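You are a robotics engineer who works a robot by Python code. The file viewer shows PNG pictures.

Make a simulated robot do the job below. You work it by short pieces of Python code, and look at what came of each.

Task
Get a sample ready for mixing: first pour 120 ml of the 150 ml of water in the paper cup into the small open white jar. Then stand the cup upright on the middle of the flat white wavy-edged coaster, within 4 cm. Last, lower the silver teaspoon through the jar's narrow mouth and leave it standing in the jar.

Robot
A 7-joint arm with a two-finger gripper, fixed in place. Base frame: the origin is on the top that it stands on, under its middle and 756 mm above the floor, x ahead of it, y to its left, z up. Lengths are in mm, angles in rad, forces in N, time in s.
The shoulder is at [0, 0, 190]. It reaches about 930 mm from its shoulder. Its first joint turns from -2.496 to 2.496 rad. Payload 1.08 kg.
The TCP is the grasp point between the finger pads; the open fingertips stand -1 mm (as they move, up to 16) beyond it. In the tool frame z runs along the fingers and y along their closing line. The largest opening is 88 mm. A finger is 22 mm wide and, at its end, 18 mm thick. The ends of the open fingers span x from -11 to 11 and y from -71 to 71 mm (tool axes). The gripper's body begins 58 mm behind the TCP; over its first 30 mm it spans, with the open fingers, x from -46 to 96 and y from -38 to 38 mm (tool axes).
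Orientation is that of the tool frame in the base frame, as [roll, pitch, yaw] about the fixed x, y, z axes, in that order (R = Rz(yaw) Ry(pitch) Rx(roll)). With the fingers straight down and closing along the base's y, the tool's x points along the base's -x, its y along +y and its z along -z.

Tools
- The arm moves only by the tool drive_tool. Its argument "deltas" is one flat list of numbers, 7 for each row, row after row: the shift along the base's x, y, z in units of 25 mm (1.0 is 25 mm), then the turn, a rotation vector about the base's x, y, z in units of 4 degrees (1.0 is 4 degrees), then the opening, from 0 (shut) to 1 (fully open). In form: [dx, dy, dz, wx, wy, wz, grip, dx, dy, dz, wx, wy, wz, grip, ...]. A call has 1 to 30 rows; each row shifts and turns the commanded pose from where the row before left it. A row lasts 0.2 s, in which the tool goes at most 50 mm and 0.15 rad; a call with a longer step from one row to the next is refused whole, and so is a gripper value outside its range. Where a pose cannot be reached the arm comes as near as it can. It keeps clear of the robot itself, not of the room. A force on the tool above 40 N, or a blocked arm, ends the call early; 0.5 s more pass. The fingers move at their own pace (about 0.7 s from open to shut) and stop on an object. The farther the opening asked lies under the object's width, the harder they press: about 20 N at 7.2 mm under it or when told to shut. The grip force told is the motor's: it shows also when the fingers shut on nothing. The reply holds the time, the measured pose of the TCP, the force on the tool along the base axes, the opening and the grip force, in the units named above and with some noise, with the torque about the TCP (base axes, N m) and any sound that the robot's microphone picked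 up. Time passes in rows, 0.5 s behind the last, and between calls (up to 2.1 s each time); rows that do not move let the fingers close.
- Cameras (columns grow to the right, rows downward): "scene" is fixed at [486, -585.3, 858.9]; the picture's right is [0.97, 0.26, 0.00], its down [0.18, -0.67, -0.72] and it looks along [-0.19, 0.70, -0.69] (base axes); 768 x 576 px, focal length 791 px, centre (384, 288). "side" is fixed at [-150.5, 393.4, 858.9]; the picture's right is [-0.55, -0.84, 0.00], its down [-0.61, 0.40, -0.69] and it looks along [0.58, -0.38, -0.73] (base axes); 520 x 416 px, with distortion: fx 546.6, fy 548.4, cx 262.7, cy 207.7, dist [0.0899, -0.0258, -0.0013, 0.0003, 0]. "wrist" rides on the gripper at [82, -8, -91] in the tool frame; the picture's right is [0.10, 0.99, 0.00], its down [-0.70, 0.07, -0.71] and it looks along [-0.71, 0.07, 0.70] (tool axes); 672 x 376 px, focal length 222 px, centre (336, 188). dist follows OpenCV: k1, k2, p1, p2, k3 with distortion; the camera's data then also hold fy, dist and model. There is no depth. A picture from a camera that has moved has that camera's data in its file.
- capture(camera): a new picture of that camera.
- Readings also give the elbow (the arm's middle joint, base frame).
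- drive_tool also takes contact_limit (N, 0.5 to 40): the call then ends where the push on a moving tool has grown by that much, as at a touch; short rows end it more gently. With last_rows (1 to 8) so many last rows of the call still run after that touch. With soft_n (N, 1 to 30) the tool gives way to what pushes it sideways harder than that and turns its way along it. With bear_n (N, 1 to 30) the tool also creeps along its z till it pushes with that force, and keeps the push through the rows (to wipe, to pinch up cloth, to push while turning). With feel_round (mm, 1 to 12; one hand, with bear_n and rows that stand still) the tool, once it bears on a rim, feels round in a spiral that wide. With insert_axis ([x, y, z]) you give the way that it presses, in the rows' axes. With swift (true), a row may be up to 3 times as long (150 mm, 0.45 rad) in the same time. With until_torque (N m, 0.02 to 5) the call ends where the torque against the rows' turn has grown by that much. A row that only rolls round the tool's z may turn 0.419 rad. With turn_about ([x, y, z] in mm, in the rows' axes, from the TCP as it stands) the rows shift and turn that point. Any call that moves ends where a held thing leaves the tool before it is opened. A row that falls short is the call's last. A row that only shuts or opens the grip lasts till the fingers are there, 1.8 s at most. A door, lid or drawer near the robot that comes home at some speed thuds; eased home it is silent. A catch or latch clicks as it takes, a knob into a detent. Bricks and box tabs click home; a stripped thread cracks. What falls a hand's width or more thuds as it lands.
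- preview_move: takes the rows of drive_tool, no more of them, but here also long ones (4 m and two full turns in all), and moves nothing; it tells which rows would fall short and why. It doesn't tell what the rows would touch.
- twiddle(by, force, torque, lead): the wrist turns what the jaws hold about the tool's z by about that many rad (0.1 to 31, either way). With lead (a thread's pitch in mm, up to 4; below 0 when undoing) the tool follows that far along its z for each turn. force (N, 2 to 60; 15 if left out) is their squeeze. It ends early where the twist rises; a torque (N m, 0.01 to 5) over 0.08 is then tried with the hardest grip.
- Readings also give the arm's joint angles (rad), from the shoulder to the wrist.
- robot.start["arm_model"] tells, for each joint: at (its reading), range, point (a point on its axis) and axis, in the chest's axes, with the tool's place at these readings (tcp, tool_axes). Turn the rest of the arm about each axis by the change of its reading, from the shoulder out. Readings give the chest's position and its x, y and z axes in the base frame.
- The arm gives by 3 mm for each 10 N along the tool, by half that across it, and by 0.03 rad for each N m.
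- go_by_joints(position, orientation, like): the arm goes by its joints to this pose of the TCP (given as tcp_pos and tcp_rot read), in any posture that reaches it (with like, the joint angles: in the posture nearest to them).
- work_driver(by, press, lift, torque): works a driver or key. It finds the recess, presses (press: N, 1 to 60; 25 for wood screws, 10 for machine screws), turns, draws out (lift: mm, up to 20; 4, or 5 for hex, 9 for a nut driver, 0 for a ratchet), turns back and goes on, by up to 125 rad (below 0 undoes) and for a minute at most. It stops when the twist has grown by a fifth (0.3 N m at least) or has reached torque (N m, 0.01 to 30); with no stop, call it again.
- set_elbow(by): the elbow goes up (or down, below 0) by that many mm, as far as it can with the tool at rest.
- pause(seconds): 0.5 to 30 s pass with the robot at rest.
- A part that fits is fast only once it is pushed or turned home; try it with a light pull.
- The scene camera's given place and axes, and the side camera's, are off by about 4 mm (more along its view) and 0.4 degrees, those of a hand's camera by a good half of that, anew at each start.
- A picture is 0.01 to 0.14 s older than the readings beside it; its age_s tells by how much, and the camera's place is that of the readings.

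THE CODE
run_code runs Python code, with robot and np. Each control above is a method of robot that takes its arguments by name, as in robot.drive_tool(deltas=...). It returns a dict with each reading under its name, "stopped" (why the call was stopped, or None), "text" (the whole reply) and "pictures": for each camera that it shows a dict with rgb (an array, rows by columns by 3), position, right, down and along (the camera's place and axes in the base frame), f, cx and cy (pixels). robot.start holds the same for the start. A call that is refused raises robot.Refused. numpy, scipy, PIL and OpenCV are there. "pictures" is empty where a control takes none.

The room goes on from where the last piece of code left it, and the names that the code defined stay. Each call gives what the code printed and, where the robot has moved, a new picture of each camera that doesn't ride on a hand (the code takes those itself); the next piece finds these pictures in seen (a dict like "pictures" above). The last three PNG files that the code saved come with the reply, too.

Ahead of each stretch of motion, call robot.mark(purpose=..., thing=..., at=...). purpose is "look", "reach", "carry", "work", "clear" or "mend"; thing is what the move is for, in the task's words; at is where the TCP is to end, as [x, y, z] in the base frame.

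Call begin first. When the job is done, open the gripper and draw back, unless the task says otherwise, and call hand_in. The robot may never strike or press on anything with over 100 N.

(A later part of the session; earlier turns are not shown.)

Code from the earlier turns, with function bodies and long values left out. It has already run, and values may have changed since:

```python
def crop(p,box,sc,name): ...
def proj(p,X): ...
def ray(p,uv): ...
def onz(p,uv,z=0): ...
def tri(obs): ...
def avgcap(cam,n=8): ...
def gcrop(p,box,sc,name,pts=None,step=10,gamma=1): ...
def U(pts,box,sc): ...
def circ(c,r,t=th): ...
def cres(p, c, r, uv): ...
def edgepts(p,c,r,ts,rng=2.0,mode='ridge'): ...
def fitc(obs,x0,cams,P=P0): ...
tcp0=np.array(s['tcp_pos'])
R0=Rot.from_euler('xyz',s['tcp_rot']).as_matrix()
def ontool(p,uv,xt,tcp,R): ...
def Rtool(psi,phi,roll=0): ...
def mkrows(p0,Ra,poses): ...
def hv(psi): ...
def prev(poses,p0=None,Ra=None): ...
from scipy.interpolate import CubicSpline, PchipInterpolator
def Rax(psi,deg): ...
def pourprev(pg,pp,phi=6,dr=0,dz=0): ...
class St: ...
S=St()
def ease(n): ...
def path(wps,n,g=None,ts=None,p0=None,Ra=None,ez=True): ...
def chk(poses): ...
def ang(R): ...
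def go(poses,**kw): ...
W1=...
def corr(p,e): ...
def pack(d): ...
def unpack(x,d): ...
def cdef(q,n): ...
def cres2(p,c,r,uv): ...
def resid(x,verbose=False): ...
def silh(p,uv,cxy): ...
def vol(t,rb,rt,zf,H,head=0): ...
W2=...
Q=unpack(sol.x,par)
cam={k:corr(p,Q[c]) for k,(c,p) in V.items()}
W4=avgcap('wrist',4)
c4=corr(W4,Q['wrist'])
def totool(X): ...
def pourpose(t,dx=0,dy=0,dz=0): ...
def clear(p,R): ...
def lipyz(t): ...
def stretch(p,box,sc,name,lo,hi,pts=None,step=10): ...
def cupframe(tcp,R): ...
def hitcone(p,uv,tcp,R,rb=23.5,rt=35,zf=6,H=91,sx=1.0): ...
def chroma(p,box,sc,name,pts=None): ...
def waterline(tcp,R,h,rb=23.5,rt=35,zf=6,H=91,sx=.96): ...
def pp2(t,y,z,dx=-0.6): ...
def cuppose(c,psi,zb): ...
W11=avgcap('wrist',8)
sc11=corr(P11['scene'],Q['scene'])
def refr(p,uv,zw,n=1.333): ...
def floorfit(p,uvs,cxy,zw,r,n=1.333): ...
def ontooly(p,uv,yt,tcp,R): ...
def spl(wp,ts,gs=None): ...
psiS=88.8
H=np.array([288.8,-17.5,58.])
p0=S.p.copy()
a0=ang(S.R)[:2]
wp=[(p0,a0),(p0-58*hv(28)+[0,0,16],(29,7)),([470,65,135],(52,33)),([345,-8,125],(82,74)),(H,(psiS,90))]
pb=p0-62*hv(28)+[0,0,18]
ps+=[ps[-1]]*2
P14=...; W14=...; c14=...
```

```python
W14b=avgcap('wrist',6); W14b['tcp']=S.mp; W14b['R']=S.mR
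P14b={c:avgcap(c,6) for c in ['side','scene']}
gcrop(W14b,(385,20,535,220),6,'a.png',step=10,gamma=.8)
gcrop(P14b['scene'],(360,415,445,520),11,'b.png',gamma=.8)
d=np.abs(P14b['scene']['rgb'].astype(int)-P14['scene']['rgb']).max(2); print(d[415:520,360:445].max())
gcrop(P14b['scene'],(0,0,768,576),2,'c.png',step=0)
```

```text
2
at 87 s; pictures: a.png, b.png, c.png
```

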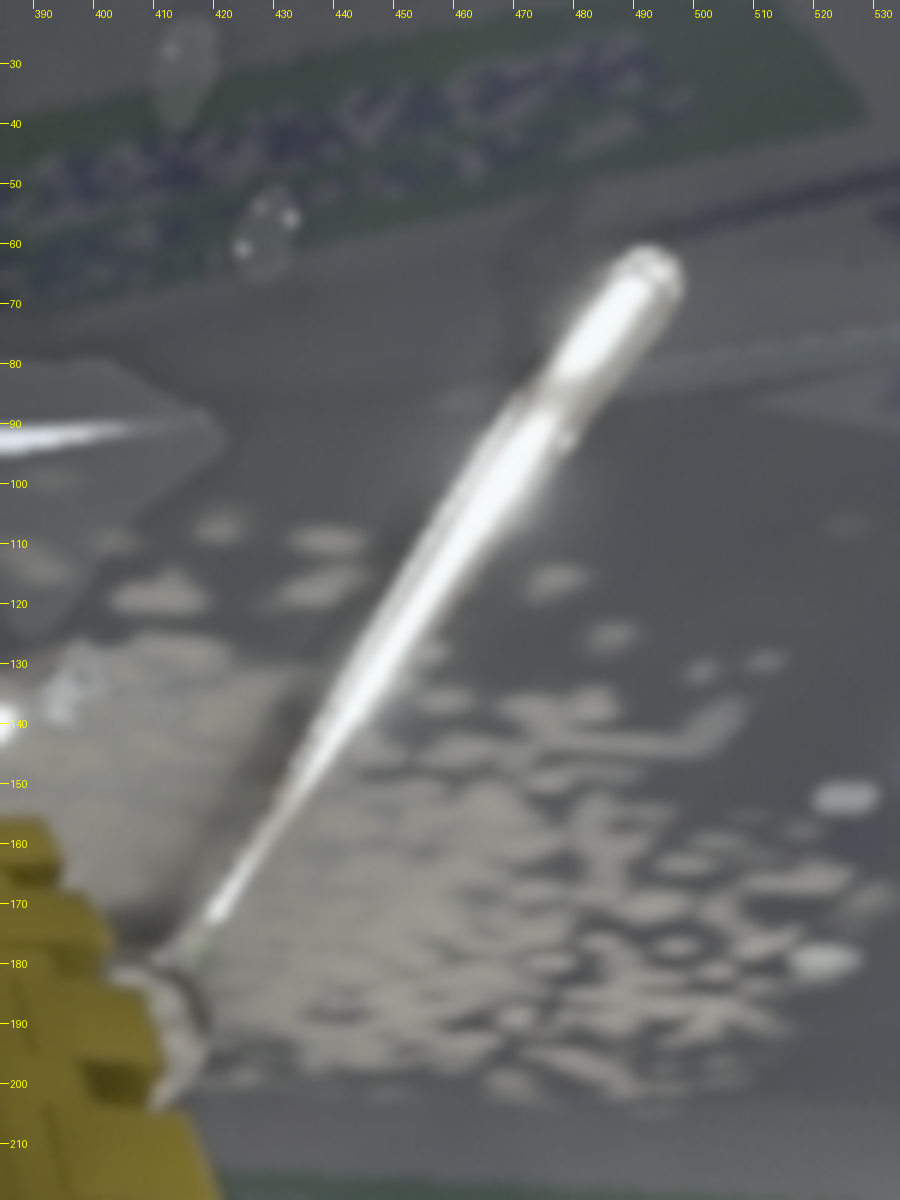

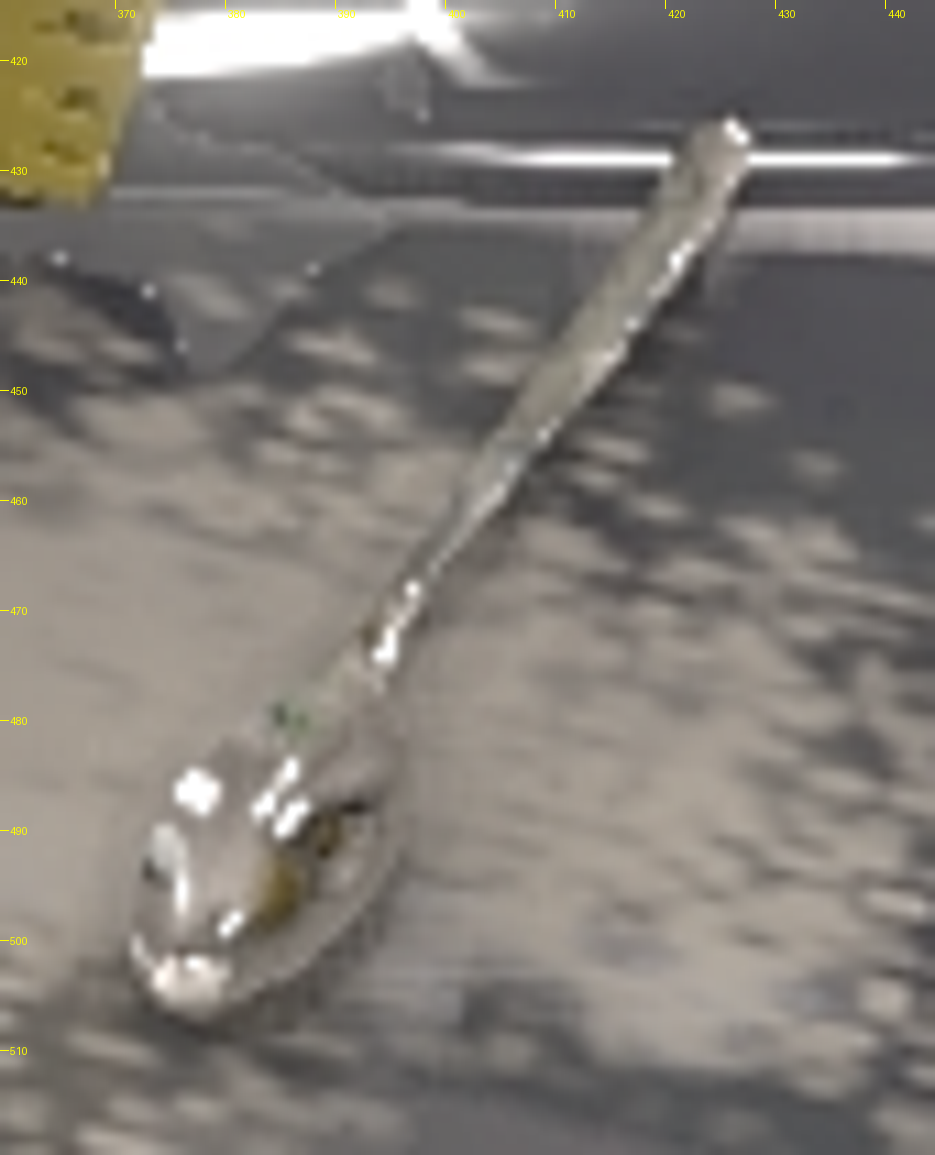

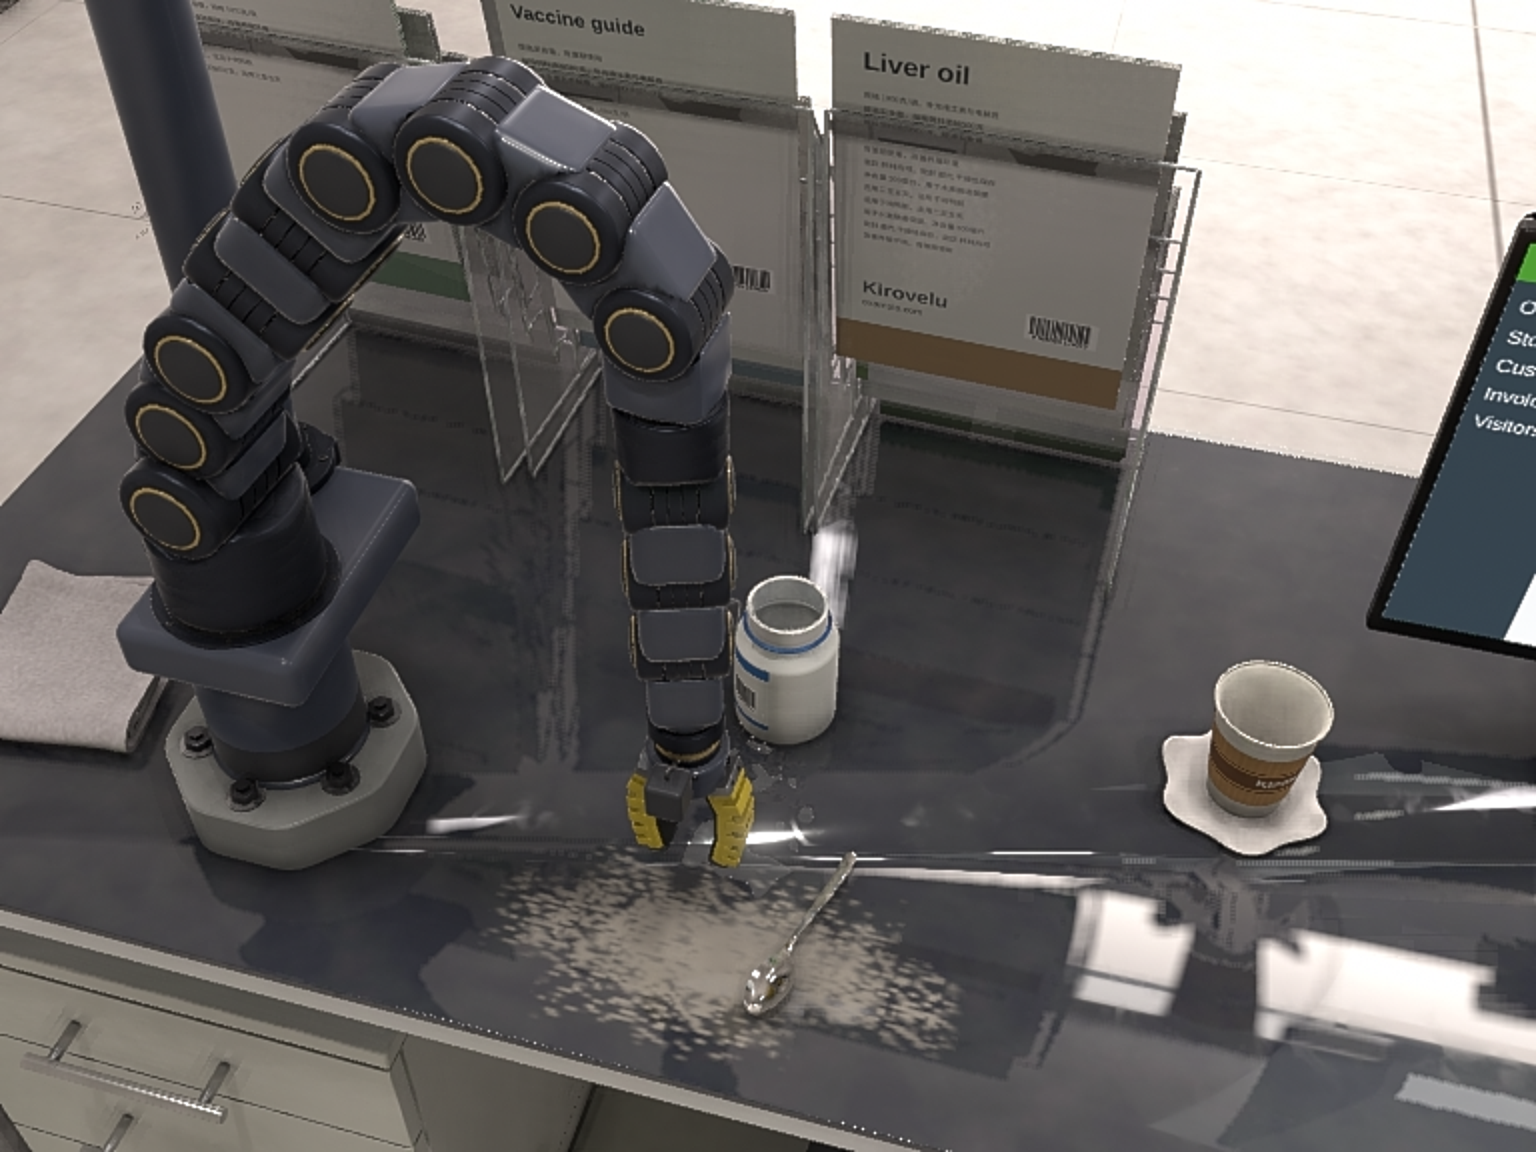

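```python
e=tri([(cam['sc'],(426.4,425.8)),(c14,(495,61.3))]); n=tri([(cam['sc'],(393.8,475)),(c14,(418.5,174))])
print(e,n)
print('sc',onz(cam['sc'],(426.4,425.8),4),onz(cam['sc'],(393.8,475),12.8),onz(cam['sc'],(374.5,507),9.3))
print('w',onz(c14,(495,61.3),4),onz(c14,(418.5,174),12.8))
for uv in U([(545,365),(590,405),(470,470),(525,495),(395,580),(440,605)],(385,20),6): print(onz(c14,uv,5).round(1))
for nm,uv in [('Lcorner',(445,540)),('Ltip',(400,518)),('Lout',(355,525)),('Rcorner',(707,560)),('Rtip',(760,550)),('Rout',(798,562)),('Ly',(440,565)),('Ry',(718,590))]:
    print(nm,ontool(c14,U([uv],(220,40),5)[0],11,W14['tcp'],W14['R']).round(1))
for nm,uv in [('Lfar',(460,660)),('Rfar',(672,683))]:
    print(nm,ontool(c14,U([uv],(220,40),5)[0],-11,W14['tcp'],W14['R']).round(1))
```

```text
(array([383.36060227,  32.81751217,   5.43829733]), [array([ 0.2, -0.1]), array([-0.5,  0.2])]) (array([362.90828525, -54.48492898,  11.27011845]), [array([ 1.5, -0.4]), array([-2.4,  0.4])])
sc [383.0203574   33.64599009   4.        ] [361.40874911 -56.47188368  12.8       ] [ 349.55288966 -103.82884695    9.3       ]
w [384.55791659  32.6322876    4.        ] [363.96608703 -52.58308407  12.8       ]
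[377.7  21.4   5. ]
[384.7  17.8   5. ]
[375.1   9.9   5. ]
[382.7   7.6   5. ]
[372.5  -3.6   5. ]
[379.4  -6.3   5. ]
Lcorner [ 11.  -13.5   9.9]
Ltip [ 11.  -19.   13.5]
Lout [ 11.  -23.7  11.4]
Rcorner [11.  16.2 10.4]
Rtip [11.  22.7 13.2]
Rout [11.  26.9 11.5]
Ly [ 11.  -13.6   5.2]
Ry [11.  17.   4.9]
Lfar [-11.  -11.8  15. ]
Rfar [-11.   15.8  13.7]
at 87 s; pictures: none, as the robot has not moved
```

```python
psiS=77.0
Gs=np.array([384,33,0.])-23*hv(psiS)+[-0.8,0.8,0]
H2=Gs+[0,0,27]
ps=spl([(S.p,(88.8,90)),(Gs+[-22,-7,52],(79.5,90)),(H2,(psiS,90))],[0,6,11],[26/88,21/88,21/88])
ps=[(p,R,21/88) for p,R,g in ps]; ps+=[ps[-1]]
if chk(ps):
    robot.mark(purpose='reach',thing='silver teaspoon',at=H2.tolist())
    go(ps)
    W15=avgcap('wrist',6); W15['tcp']=S.mp; W15['R']=S.mR
    c15=corr(W15,Q['wrist'])
    sp=np.array([[384,33,4.4],[363,-54,12.8]])
    gcrop(W15,(260,70,410,250),7,'a.png',step=10,gamma=.7,pts=np.vstack([proj(c15,sp[0]+np.outer(np.linspace(0,1,10),sp[1]-sp[0]))]))
    P15={c:avgcap(c,6) for c in ['side','scene']}
    gcrop(P15['scene'],(355,380,465,520),8,'b.png',gamma=.8)
    gcrop(P15['side'],(235,205,335,295),11,'c.png',gamma=.8)
```

```text
rows 12 max mm 16.2 max deg 2.1
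every row is in reach
clock: 89.9
tcp_pos: [377.7, 10.0, 27.8]
tcp_rot: [3.14, 0.001, 1.349]
contact_force: [0.3, 0.3, 0.3]
ft_torque: [0.02, 0.02, 0.0]
finger_gap: 22.9
gripper_force: 3.4
joint angles: [0.248, 0.298, -0.435, 0.463, 1.218, 0.176, 1.121]
elbow: [309.0, 62.5, 404.0]
joints allow a turn about the tool's z of: [1.745, -5.411]
chest position: [0.9, 0.2, 274.6]
chest axes: [[1.0, 0.0, 0.0], [0.0, 1.0, 0.0], [0.0, 0.0, 1.0]]
err mm [-0.3 -1.4  0.8] err deg [-0.08 -0.08  0.29] psi/phi/roll [7.729e+01 9.006e+01 9.000e-02]
at 90 s; pictures: scene, side, a.png, b.png, c.png
```

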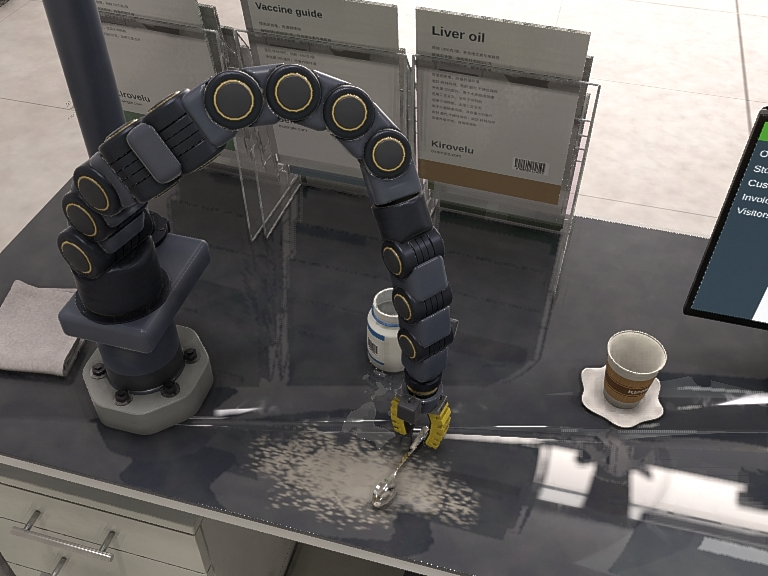

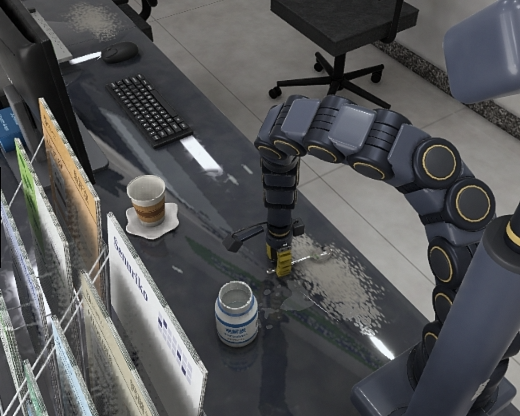

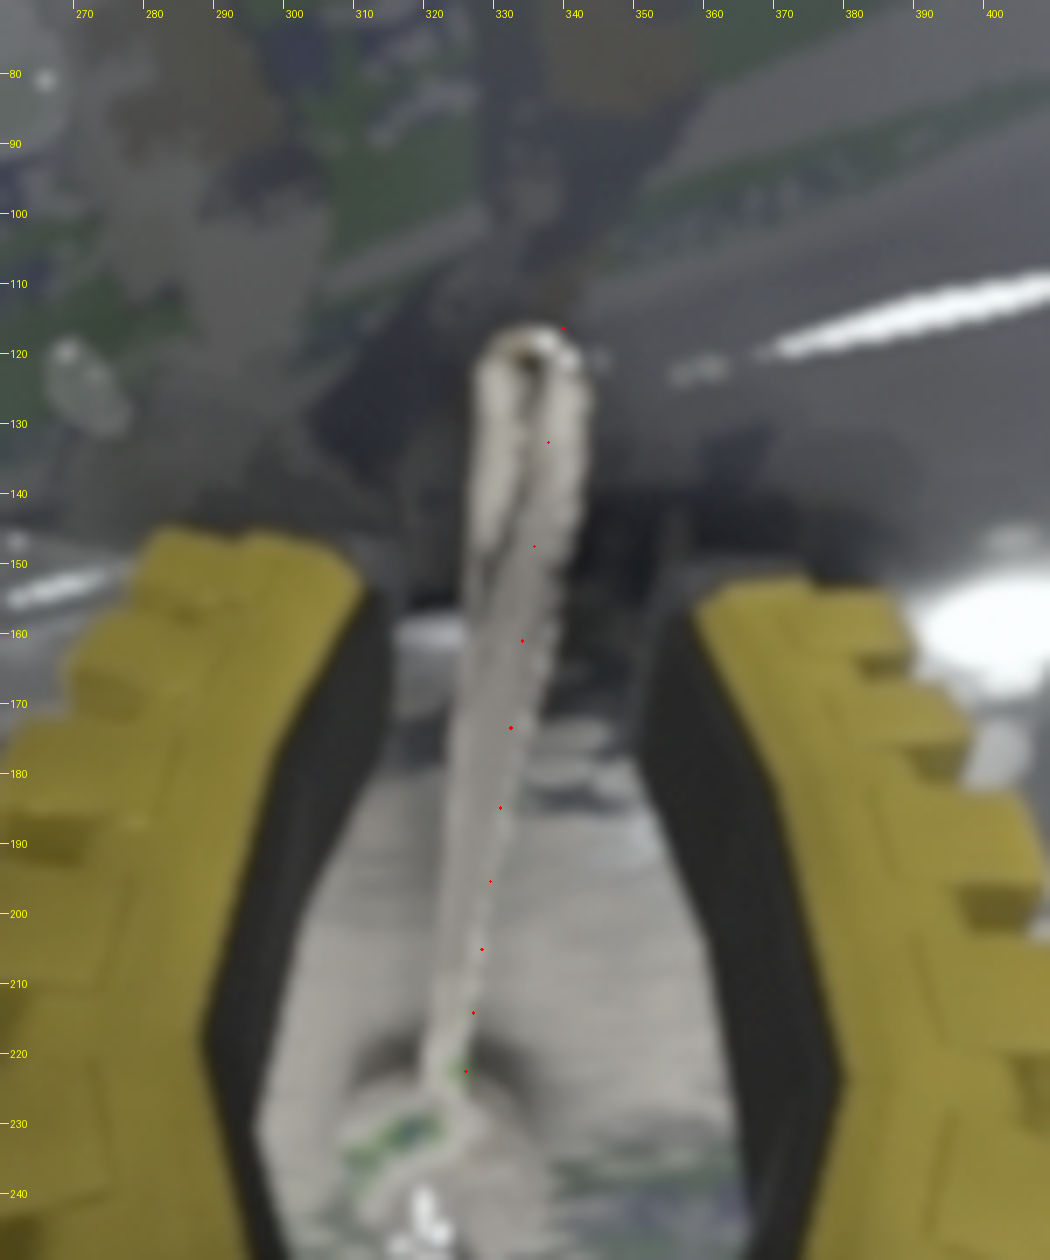

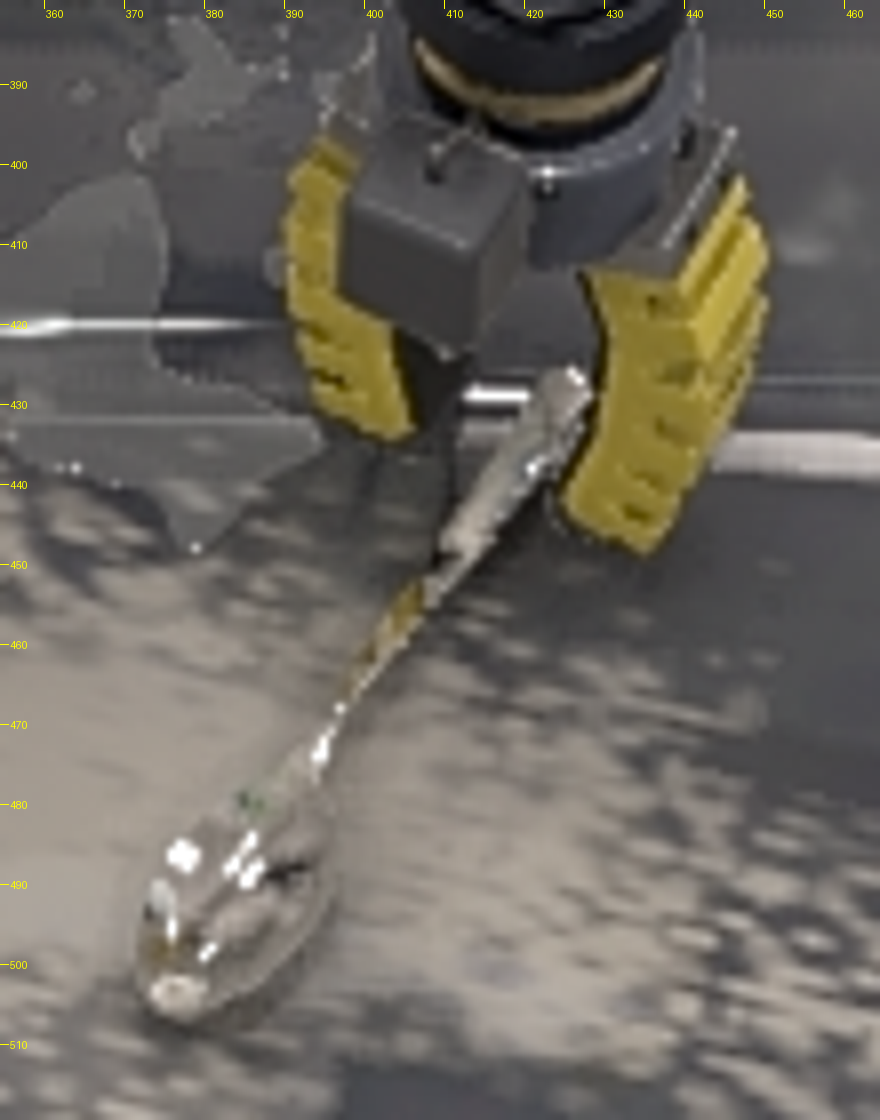

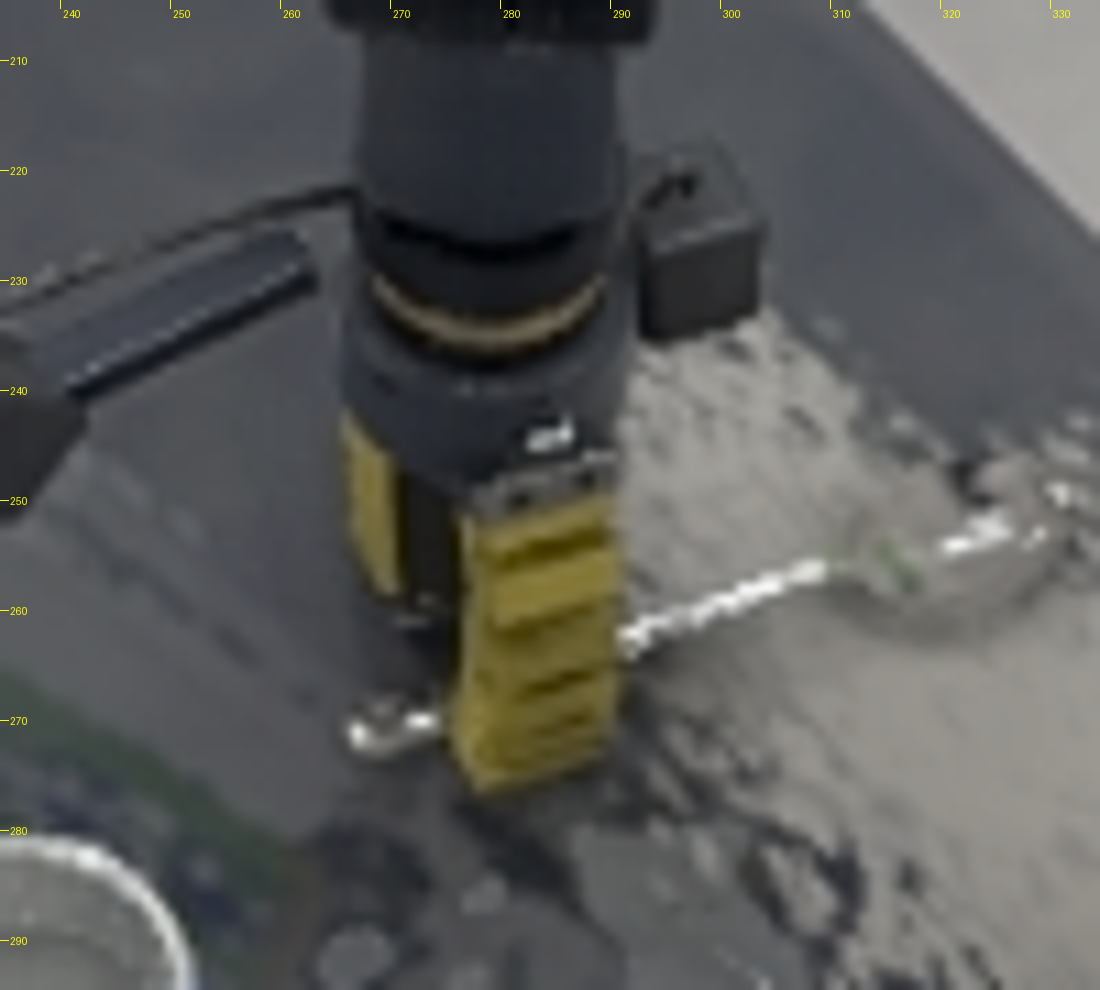

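```python
for uv in U([(533,440),(505,640),(475,850),(445,1060)],(260,70),7):
    X=onz(c15,uv,5); print((S.mR.T@(X-S.mp)).round(1))
tg=S.p+[-0.8,0.2,0]
ps=[(np.array([tg[0],tg[1],z]),S.R,S.g) for z in [24.5,21.5,19.2,17.8,16.8,15.9,15.0,14.1,13.2,12.3,11.4]]
robot.mark(purpose='reach',thing='silver teaspoon',at=[tg[0],tg[1],15.0])
r=go(ps,contact_limit=2.5)
Wd=robot.capture(camera='wrist')['pictures']['wrist']; gcrop(Wd,(260,70,410,250),7,'a.png',step=10,gamma=.7)
```

```text
[13.8 -0.4 22.8]
[-7.7 -0.9 22.8]
[-36.4  -1.6  22.8]
[-74.2  -2.6  22.9]
clock: 92.2
tcp_pos: [376.5, 11.7, 17.2]
tcp_rot: [3.14, 0.002, 1.342]
contact_force: [1.1, -0.4, 0.0]
ft_torque: [0.01, -0.05, -0.02]
finger_gap: 22.9
gripper_force: 3.8
joint angles: [0.25, 0.312, -0.428, 0.459, 1.218, 0.166, 1.124]
elbow: [313.6, 60.0, 396.8]
joints allow a turn about the tool's z of: [1.745, -5.411]
chest position: [0.9, 0.2, 274.6]
chest axes: [[1.0, 0.0, 0.0], [0.0, 1.0, 0.0], [0.0, 0.0, 1.0]]
stopped in row 9: the force on the tool changed by as much as was asked; the commanded pose now lies on the row's line, as far along as the tool got
err mm [-0.7  0.1  5.8] err deg [-0.13 -0.06 -0.11] psi/phi/roll [7.689e+01 9.011e+01 9.000e-02]
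STOPPED stopped in row 9: the force on the tool changed by as much as was asked; the commanded pose now lies on the row's line, as far along as the tool got
at 92 s; pictures: scene, side, a.png
```

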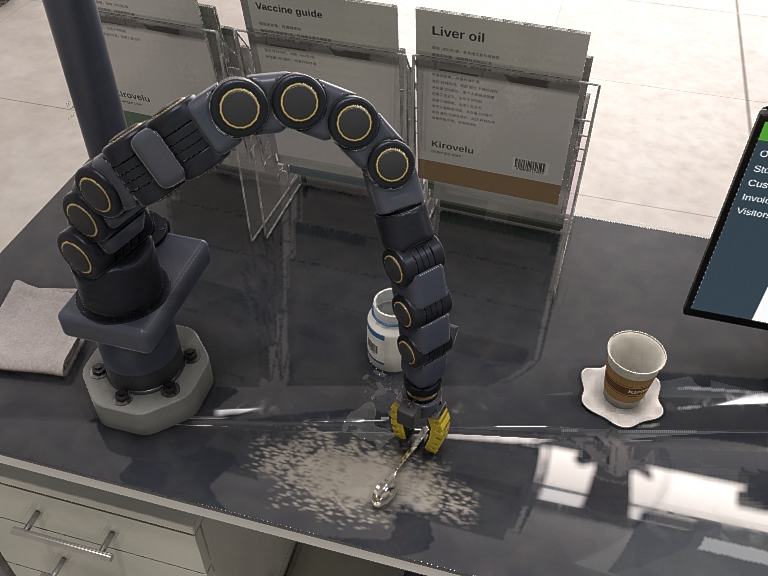

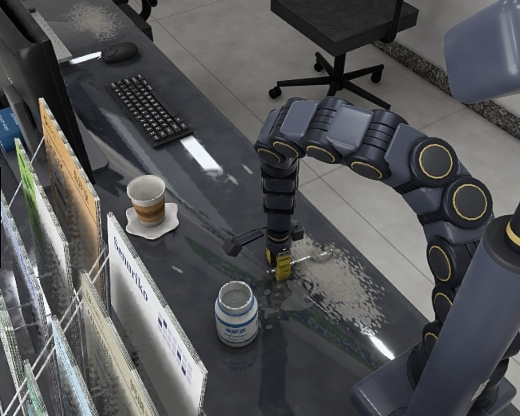

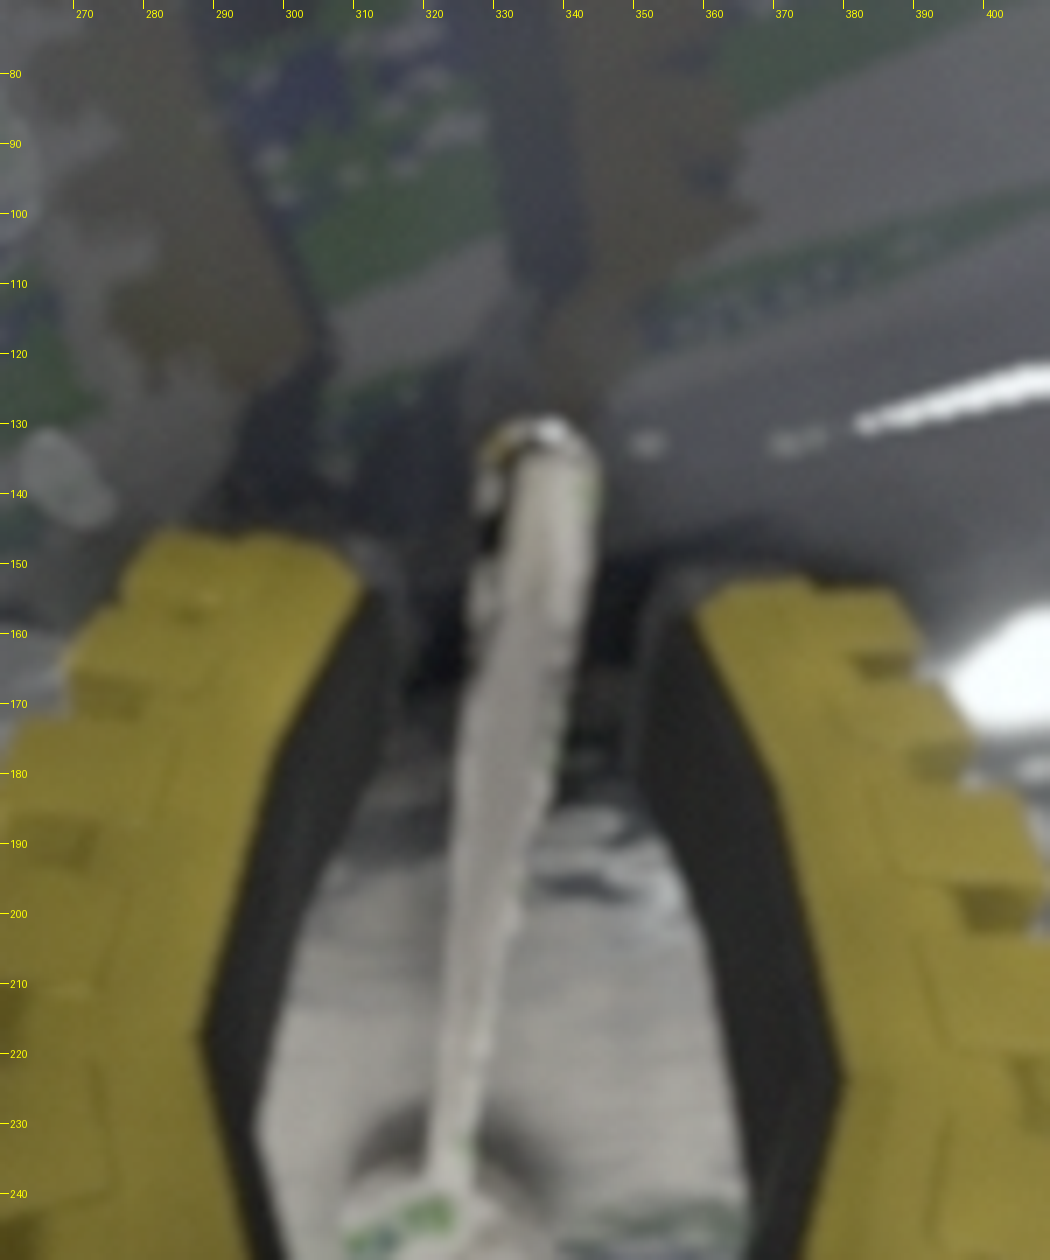

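```python
pz=S.p+[0,0,-1.2]
robot.mark(purpose='reach',thing='silver teaspoon',at=pz.tolist())
r=go([(pz,S.R,S.g),(pz,S.R,0.0),(pz,S.R,0.0),(pz,S.R,0.0)])
W16=avgcap('wrist',4); W16['tcp']=S.mp; W16['R']=S.mR
gcrop(W16,(260,90,410,270),7,'a.png',step=10,gamma=.6)
gcrop(avgcap('scene',4),(355,380,465,520),8,'b.png',gamma=.8)
```

```text
clock: 93.3
tcp_pos: [377.2, 11.9, 18.7]
tcp_rot: [3.14, 0.002, 1.34]
contact_force: [0.4, -0.2, 8.2]
mean force: [-0.12, 0.06, 7.8]
ft_torque: [0.01, 0.01, -0.02]
finger_gap: 0.0
gripper_force: 13.6
joint angles: [0.25, 0.311, -0.429, 0.459, 1.216, 0.168, 1.129]
elbow: [314.1, 61.4, 395.1]
joints allow a turn about the tool's z of: [1.745, -5.411]
chest position: [0.9, 0.2, 274.6]
chest axes: [[1.0, 0.0, 0.0001], [0.0, 1.0, 0.0], [-0.0001, 0.0, 1.0]]
err mm [0.7 0.2 2.7] err deg [ 0.    0.   -0.11] psi/phi/roll [7.678e+01 9.011e+01 9.000e-02]
at 93 s; pictures: scene, side, a.png, b.png
```

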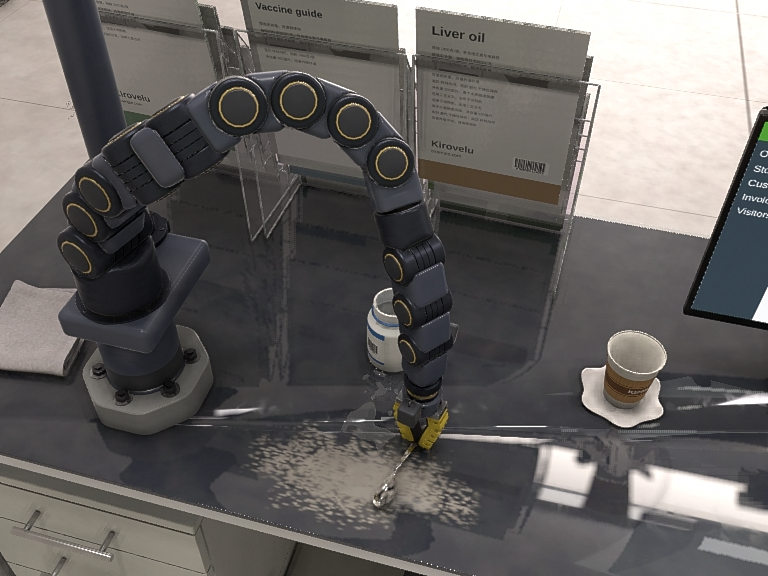

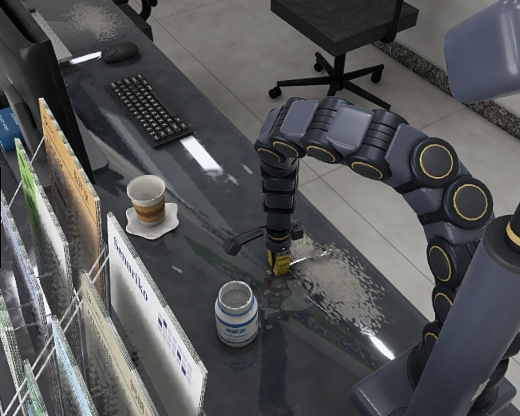

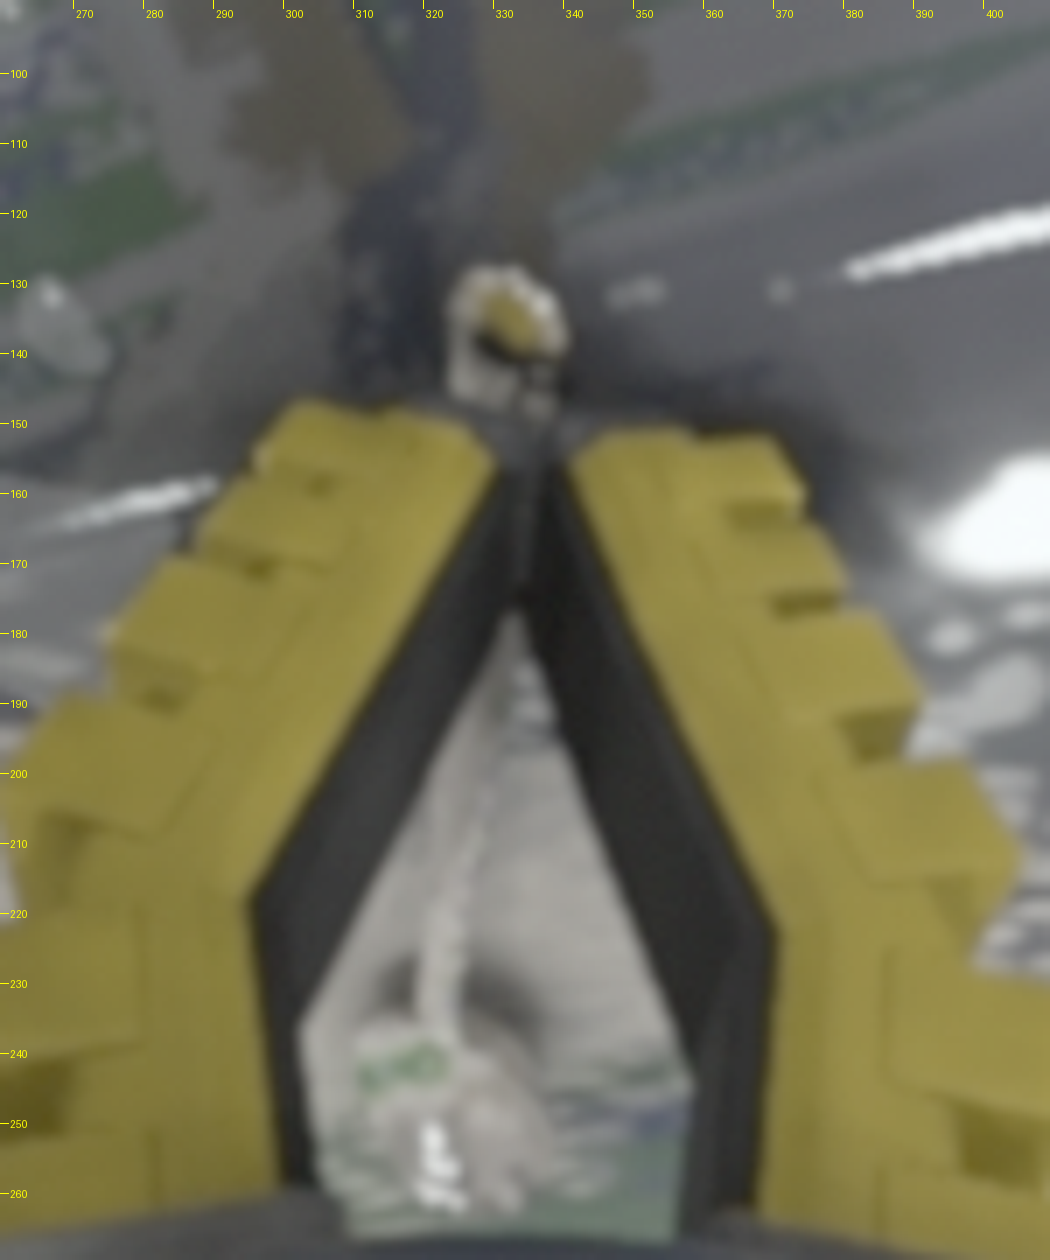

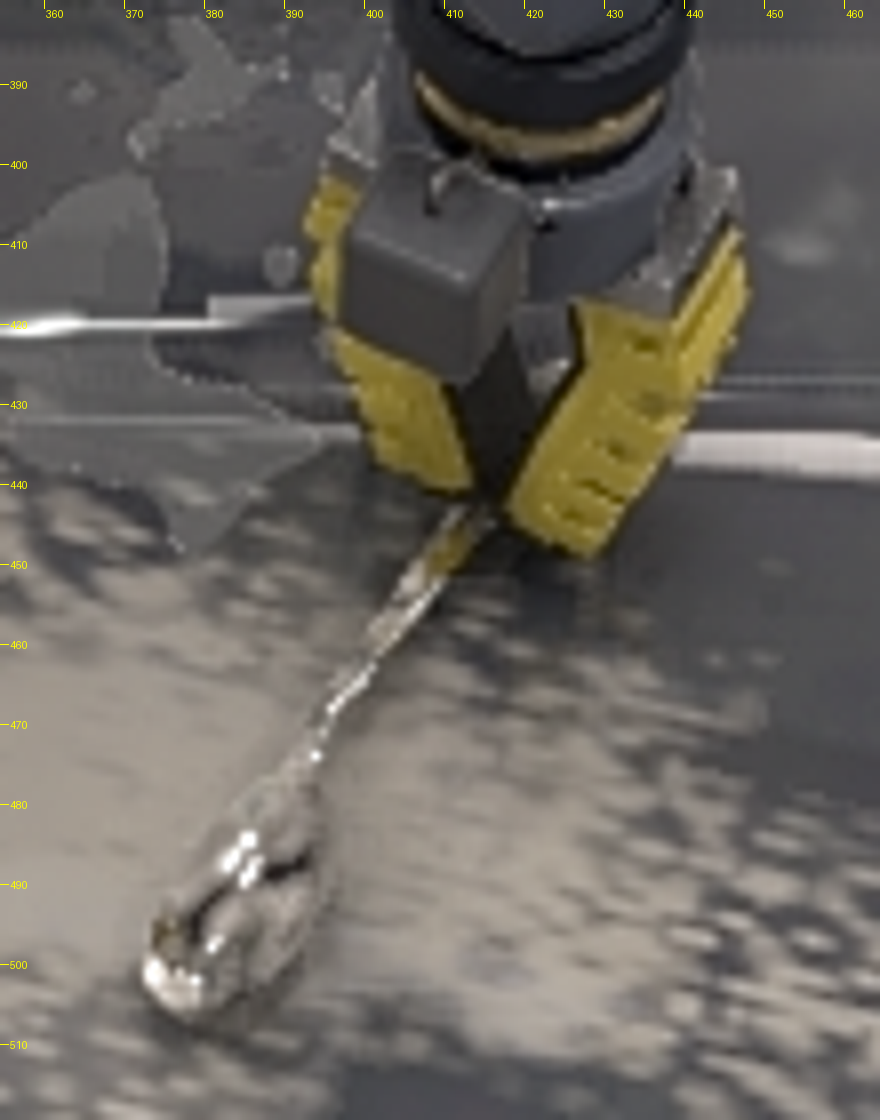

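```python
c16=corr(W16,Q['wrist'])
# handle centre line from the oblique wrist views, cut with the spoon's upright plane
def cutplane(p,uv,A,dirn):
    nrm=np.cross(dirn,[0,0,1.]); d=ray(p,uv); t=((A-p['position'])@nrm)/(d@nrm); X=p['position']+t*d; return float(((A-X)@dirn).round(1)),float(X[2].round(1))
def centres(p,rows,u0f,half=12):
    out=[]
    g=p['rgb'].astype(float).mean(2)
    return out
A=onz(c15,U([(533,328)],(260,70),7)[0],3); B=onz(c15,U([(445,1060)],(260,70),7)[0],12); dn=(A-B);dn[2]=0;dn/=np.linalg.norm(dn); print(A,B,dn)
w14=U([(655,250),(625,305),(565,385),(520,440),(462,520),(410,600),(360,690),(310,770),(262,845),(215,915),(195,950)],(385,20),6)
print('w14',[cutplane(c14,uv,A,dn) for uv in w14])
A0=np.array([289.4,5.5,0]);d0=np.array([3.5,138,0]);d0=d0/np.linalg.norm(d0)
w2=U([(790,160),(762,250),(712,360),(650,490),(590,610),(535,720),(478,830),(420,940),(362,1070)],(100,220),7)
print('w2',[cutplane(cam['w2'],uv,A0,d0) for uv in w2])
w4=U([(765,135),(735,210),(690,320),(620,450),(560,570),(505,690),(450,810),(395,940)],(100,240),7)
print('w4',[cutplane(c4,uv,A0,d0) for uv in w4])
sd_=U([(160,685),(230,660),(330,600),(430,535),(530,465),(620,400),(705,347)],(295,250),14)
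print('side',[cutplane(cam['sd'],uv,A0,d0) for uv in sd_])
for nm,uv in [('yellow outer L',(305,400)),('yellow mid L',(385,408)),('yellow inner L',(500,462)),('black L',(440,398)),('black corner',(530,425)),('black R',(640,420)),('yellow inner R',(568,462)),('yellow mid R',(690,428)),('yellow outer R',(770,437))]:
    print(nm,ontool(c16,U([uv],(260,90),7)[0],11,W16['tcp'],W16['R']).round(1))
print('far corner',ontool(c16,U([(513,610)],(260,90),7)[0],-11,W16['tcp'],W16['R']).round(1))
stretch(W16,(295,120,380,190),14,'a.png',10,110)
stretch(W14,(265,130,405,200),9,'b.png',10,160)
```

```text
[381.47988613  32.59474759   3.        ] [360.73440952 -52.5291948   12.        ] [0.23677885 0.97156357 0.        ]
w14 [(-0.7, 7.1), (4.1, 8.6), (12.3, 8.6), (18.5, 8.1), (27.8, 8.3), (37.4, 9.6), (48.2, 12.5), (59.0, 14.3), (70.1, 16.0), (81.5, 17.3), (87.0, 18.6)]
w2 [(1.5, 3.8), (9.7, 1.8), (20.1, 2.3), (31.4, 3.2), (40.7, 4.4), (48.4, 5.4), (55.5, 6.6), (62.0, 7.8), (68.9, 7.8)]
w4 [(-3.3, -2.4), (3.6, -2.7), (13.0, -3.0), (23.9, -0.6), (32.5, 0.7), (40.3, 1.2), (47.4, 1.6), (54.4, 1.4)]
side [(-1.4, 5.4), (10.2, 2.2), (26.5, 3.5), (42.9, 6.2), (59.2, 10.1), (73.8, 14.1), (88.1, 15.9)]
yellow outer L [ 11.  -16.4   8.9]
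yellow mid L [ 11.  -10.1   8.7]
yellow inner L [11.  -0.9  3. ]
black L [11.  -5.8 10.7]
black corner [11.   1.4  8.1]
black R [11.  10.3 10.1]
yellow inner R [11.   4.4  3.7]
yellow mid R [11.  14.3  9.6]
yellow outer R [11.  20.8  9.3]
far corner [-11.    2.   10.6]
at 93 s; pictures: a.png, b.png
```

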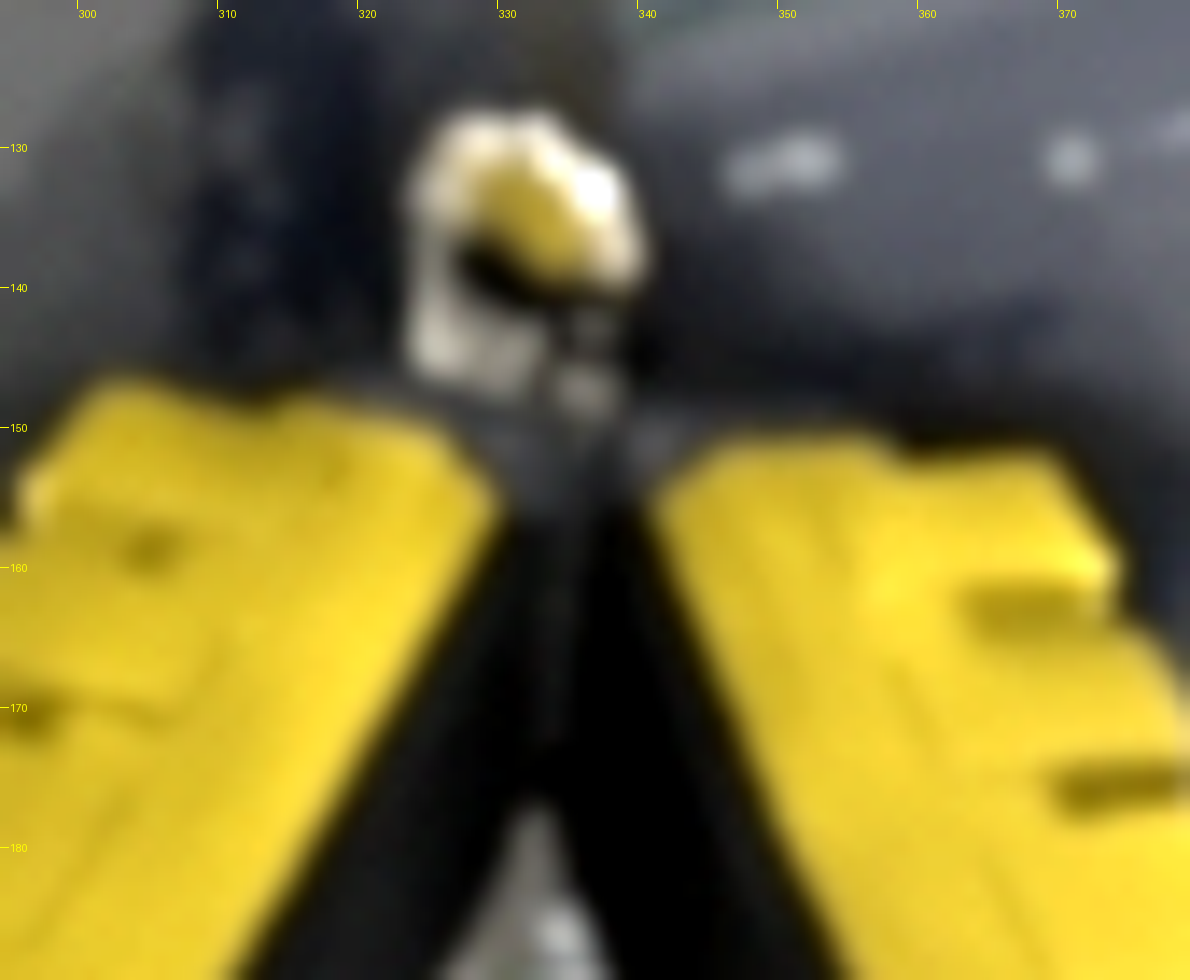

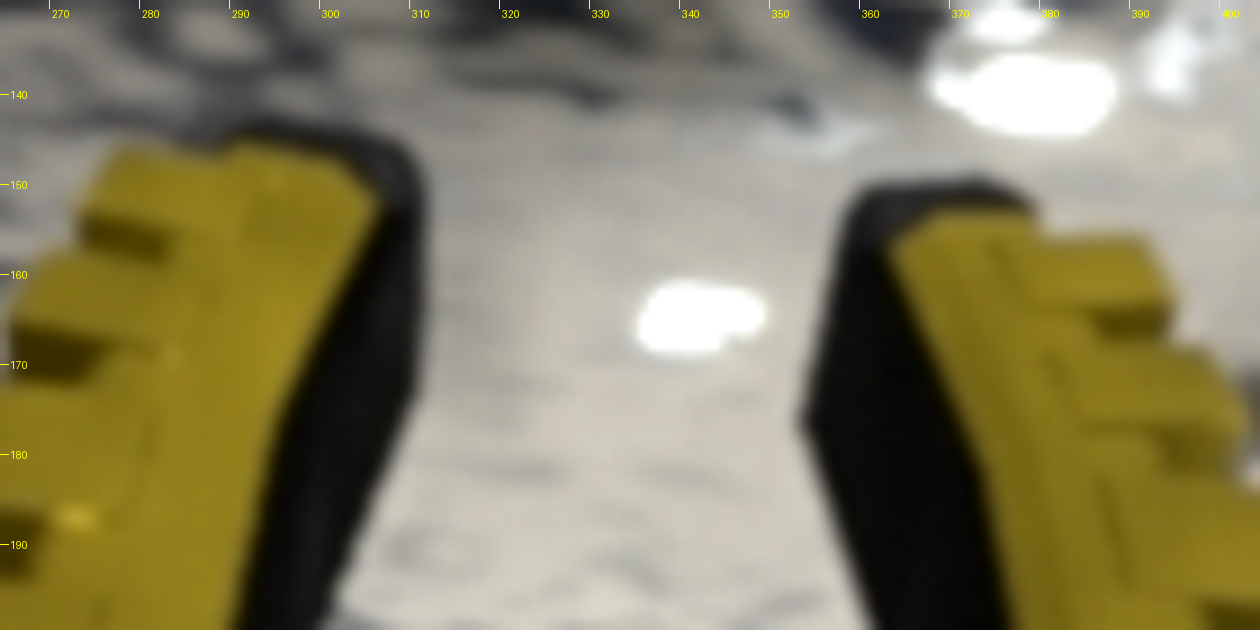

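```python
H3=np.array([*(A[:2]-41*dn[:2]+[-1.4,0.3]),24.0])
print(H3,S.p)
ps=[(S.p+[0,0,3.5],S.R,18/88),(S.p+[0,0,8],S.R,18/88)]+path([(H3,Rtool(76.5,90))],4,g=18/88,p0=S.p+[0,0,8])
ps+=[ps[-1]]
robot.mark(purpose='mend',thing='silver teaspoon',at=H3.tolist())
go(ps)
W17=avgcap('wrist',5); W17['tcp']=S.mp; W17['R']=S.mR; c17=corr(W17,Q['wrist'])
gcrop(W17,(260,70,410,250),7,'a.png',step=10,gamma=.7)
gcrop(avgcap('scene',4),(355,380,465,520),8,'b.png',gamma=.8)
```

```text
[370.3719532   -6.93935888  24.        ] [376.5  11.7  16. ]
clock: 94.8
tcp_pos: [371.7, -7.9, 22.7]
tcp_rot: [3.138, 0.0, 1.34]
contact_force: [0.4, -0.6, -0.3]
ft_torque: [0.0, -0.01, 0.02]
finger_gap: 19.5
gripper_force: 3.9
joint angles: [0.253, 0.305, -0.387, 0.475, 1.223, 0.155, 1.025]
elbow: [312.3, 48.3, 405.4]
joints allow a turn about the tool's z of: [1.92, -5.411]
chest position: [0.9, 0.2, 274.6]
chest axes: [[1.0, 0.0, 0.0], [0.0, 1.0, 0.0], [0.0, 0.0, 1.0]]
err mm [ 1.3 -1.  -1.3] err deg [-0.05 -0.2   0.28] psi/phi/roll [76.78 90.    0.21]
at 95 s; pictures: scene, side, a.png, b.png
```

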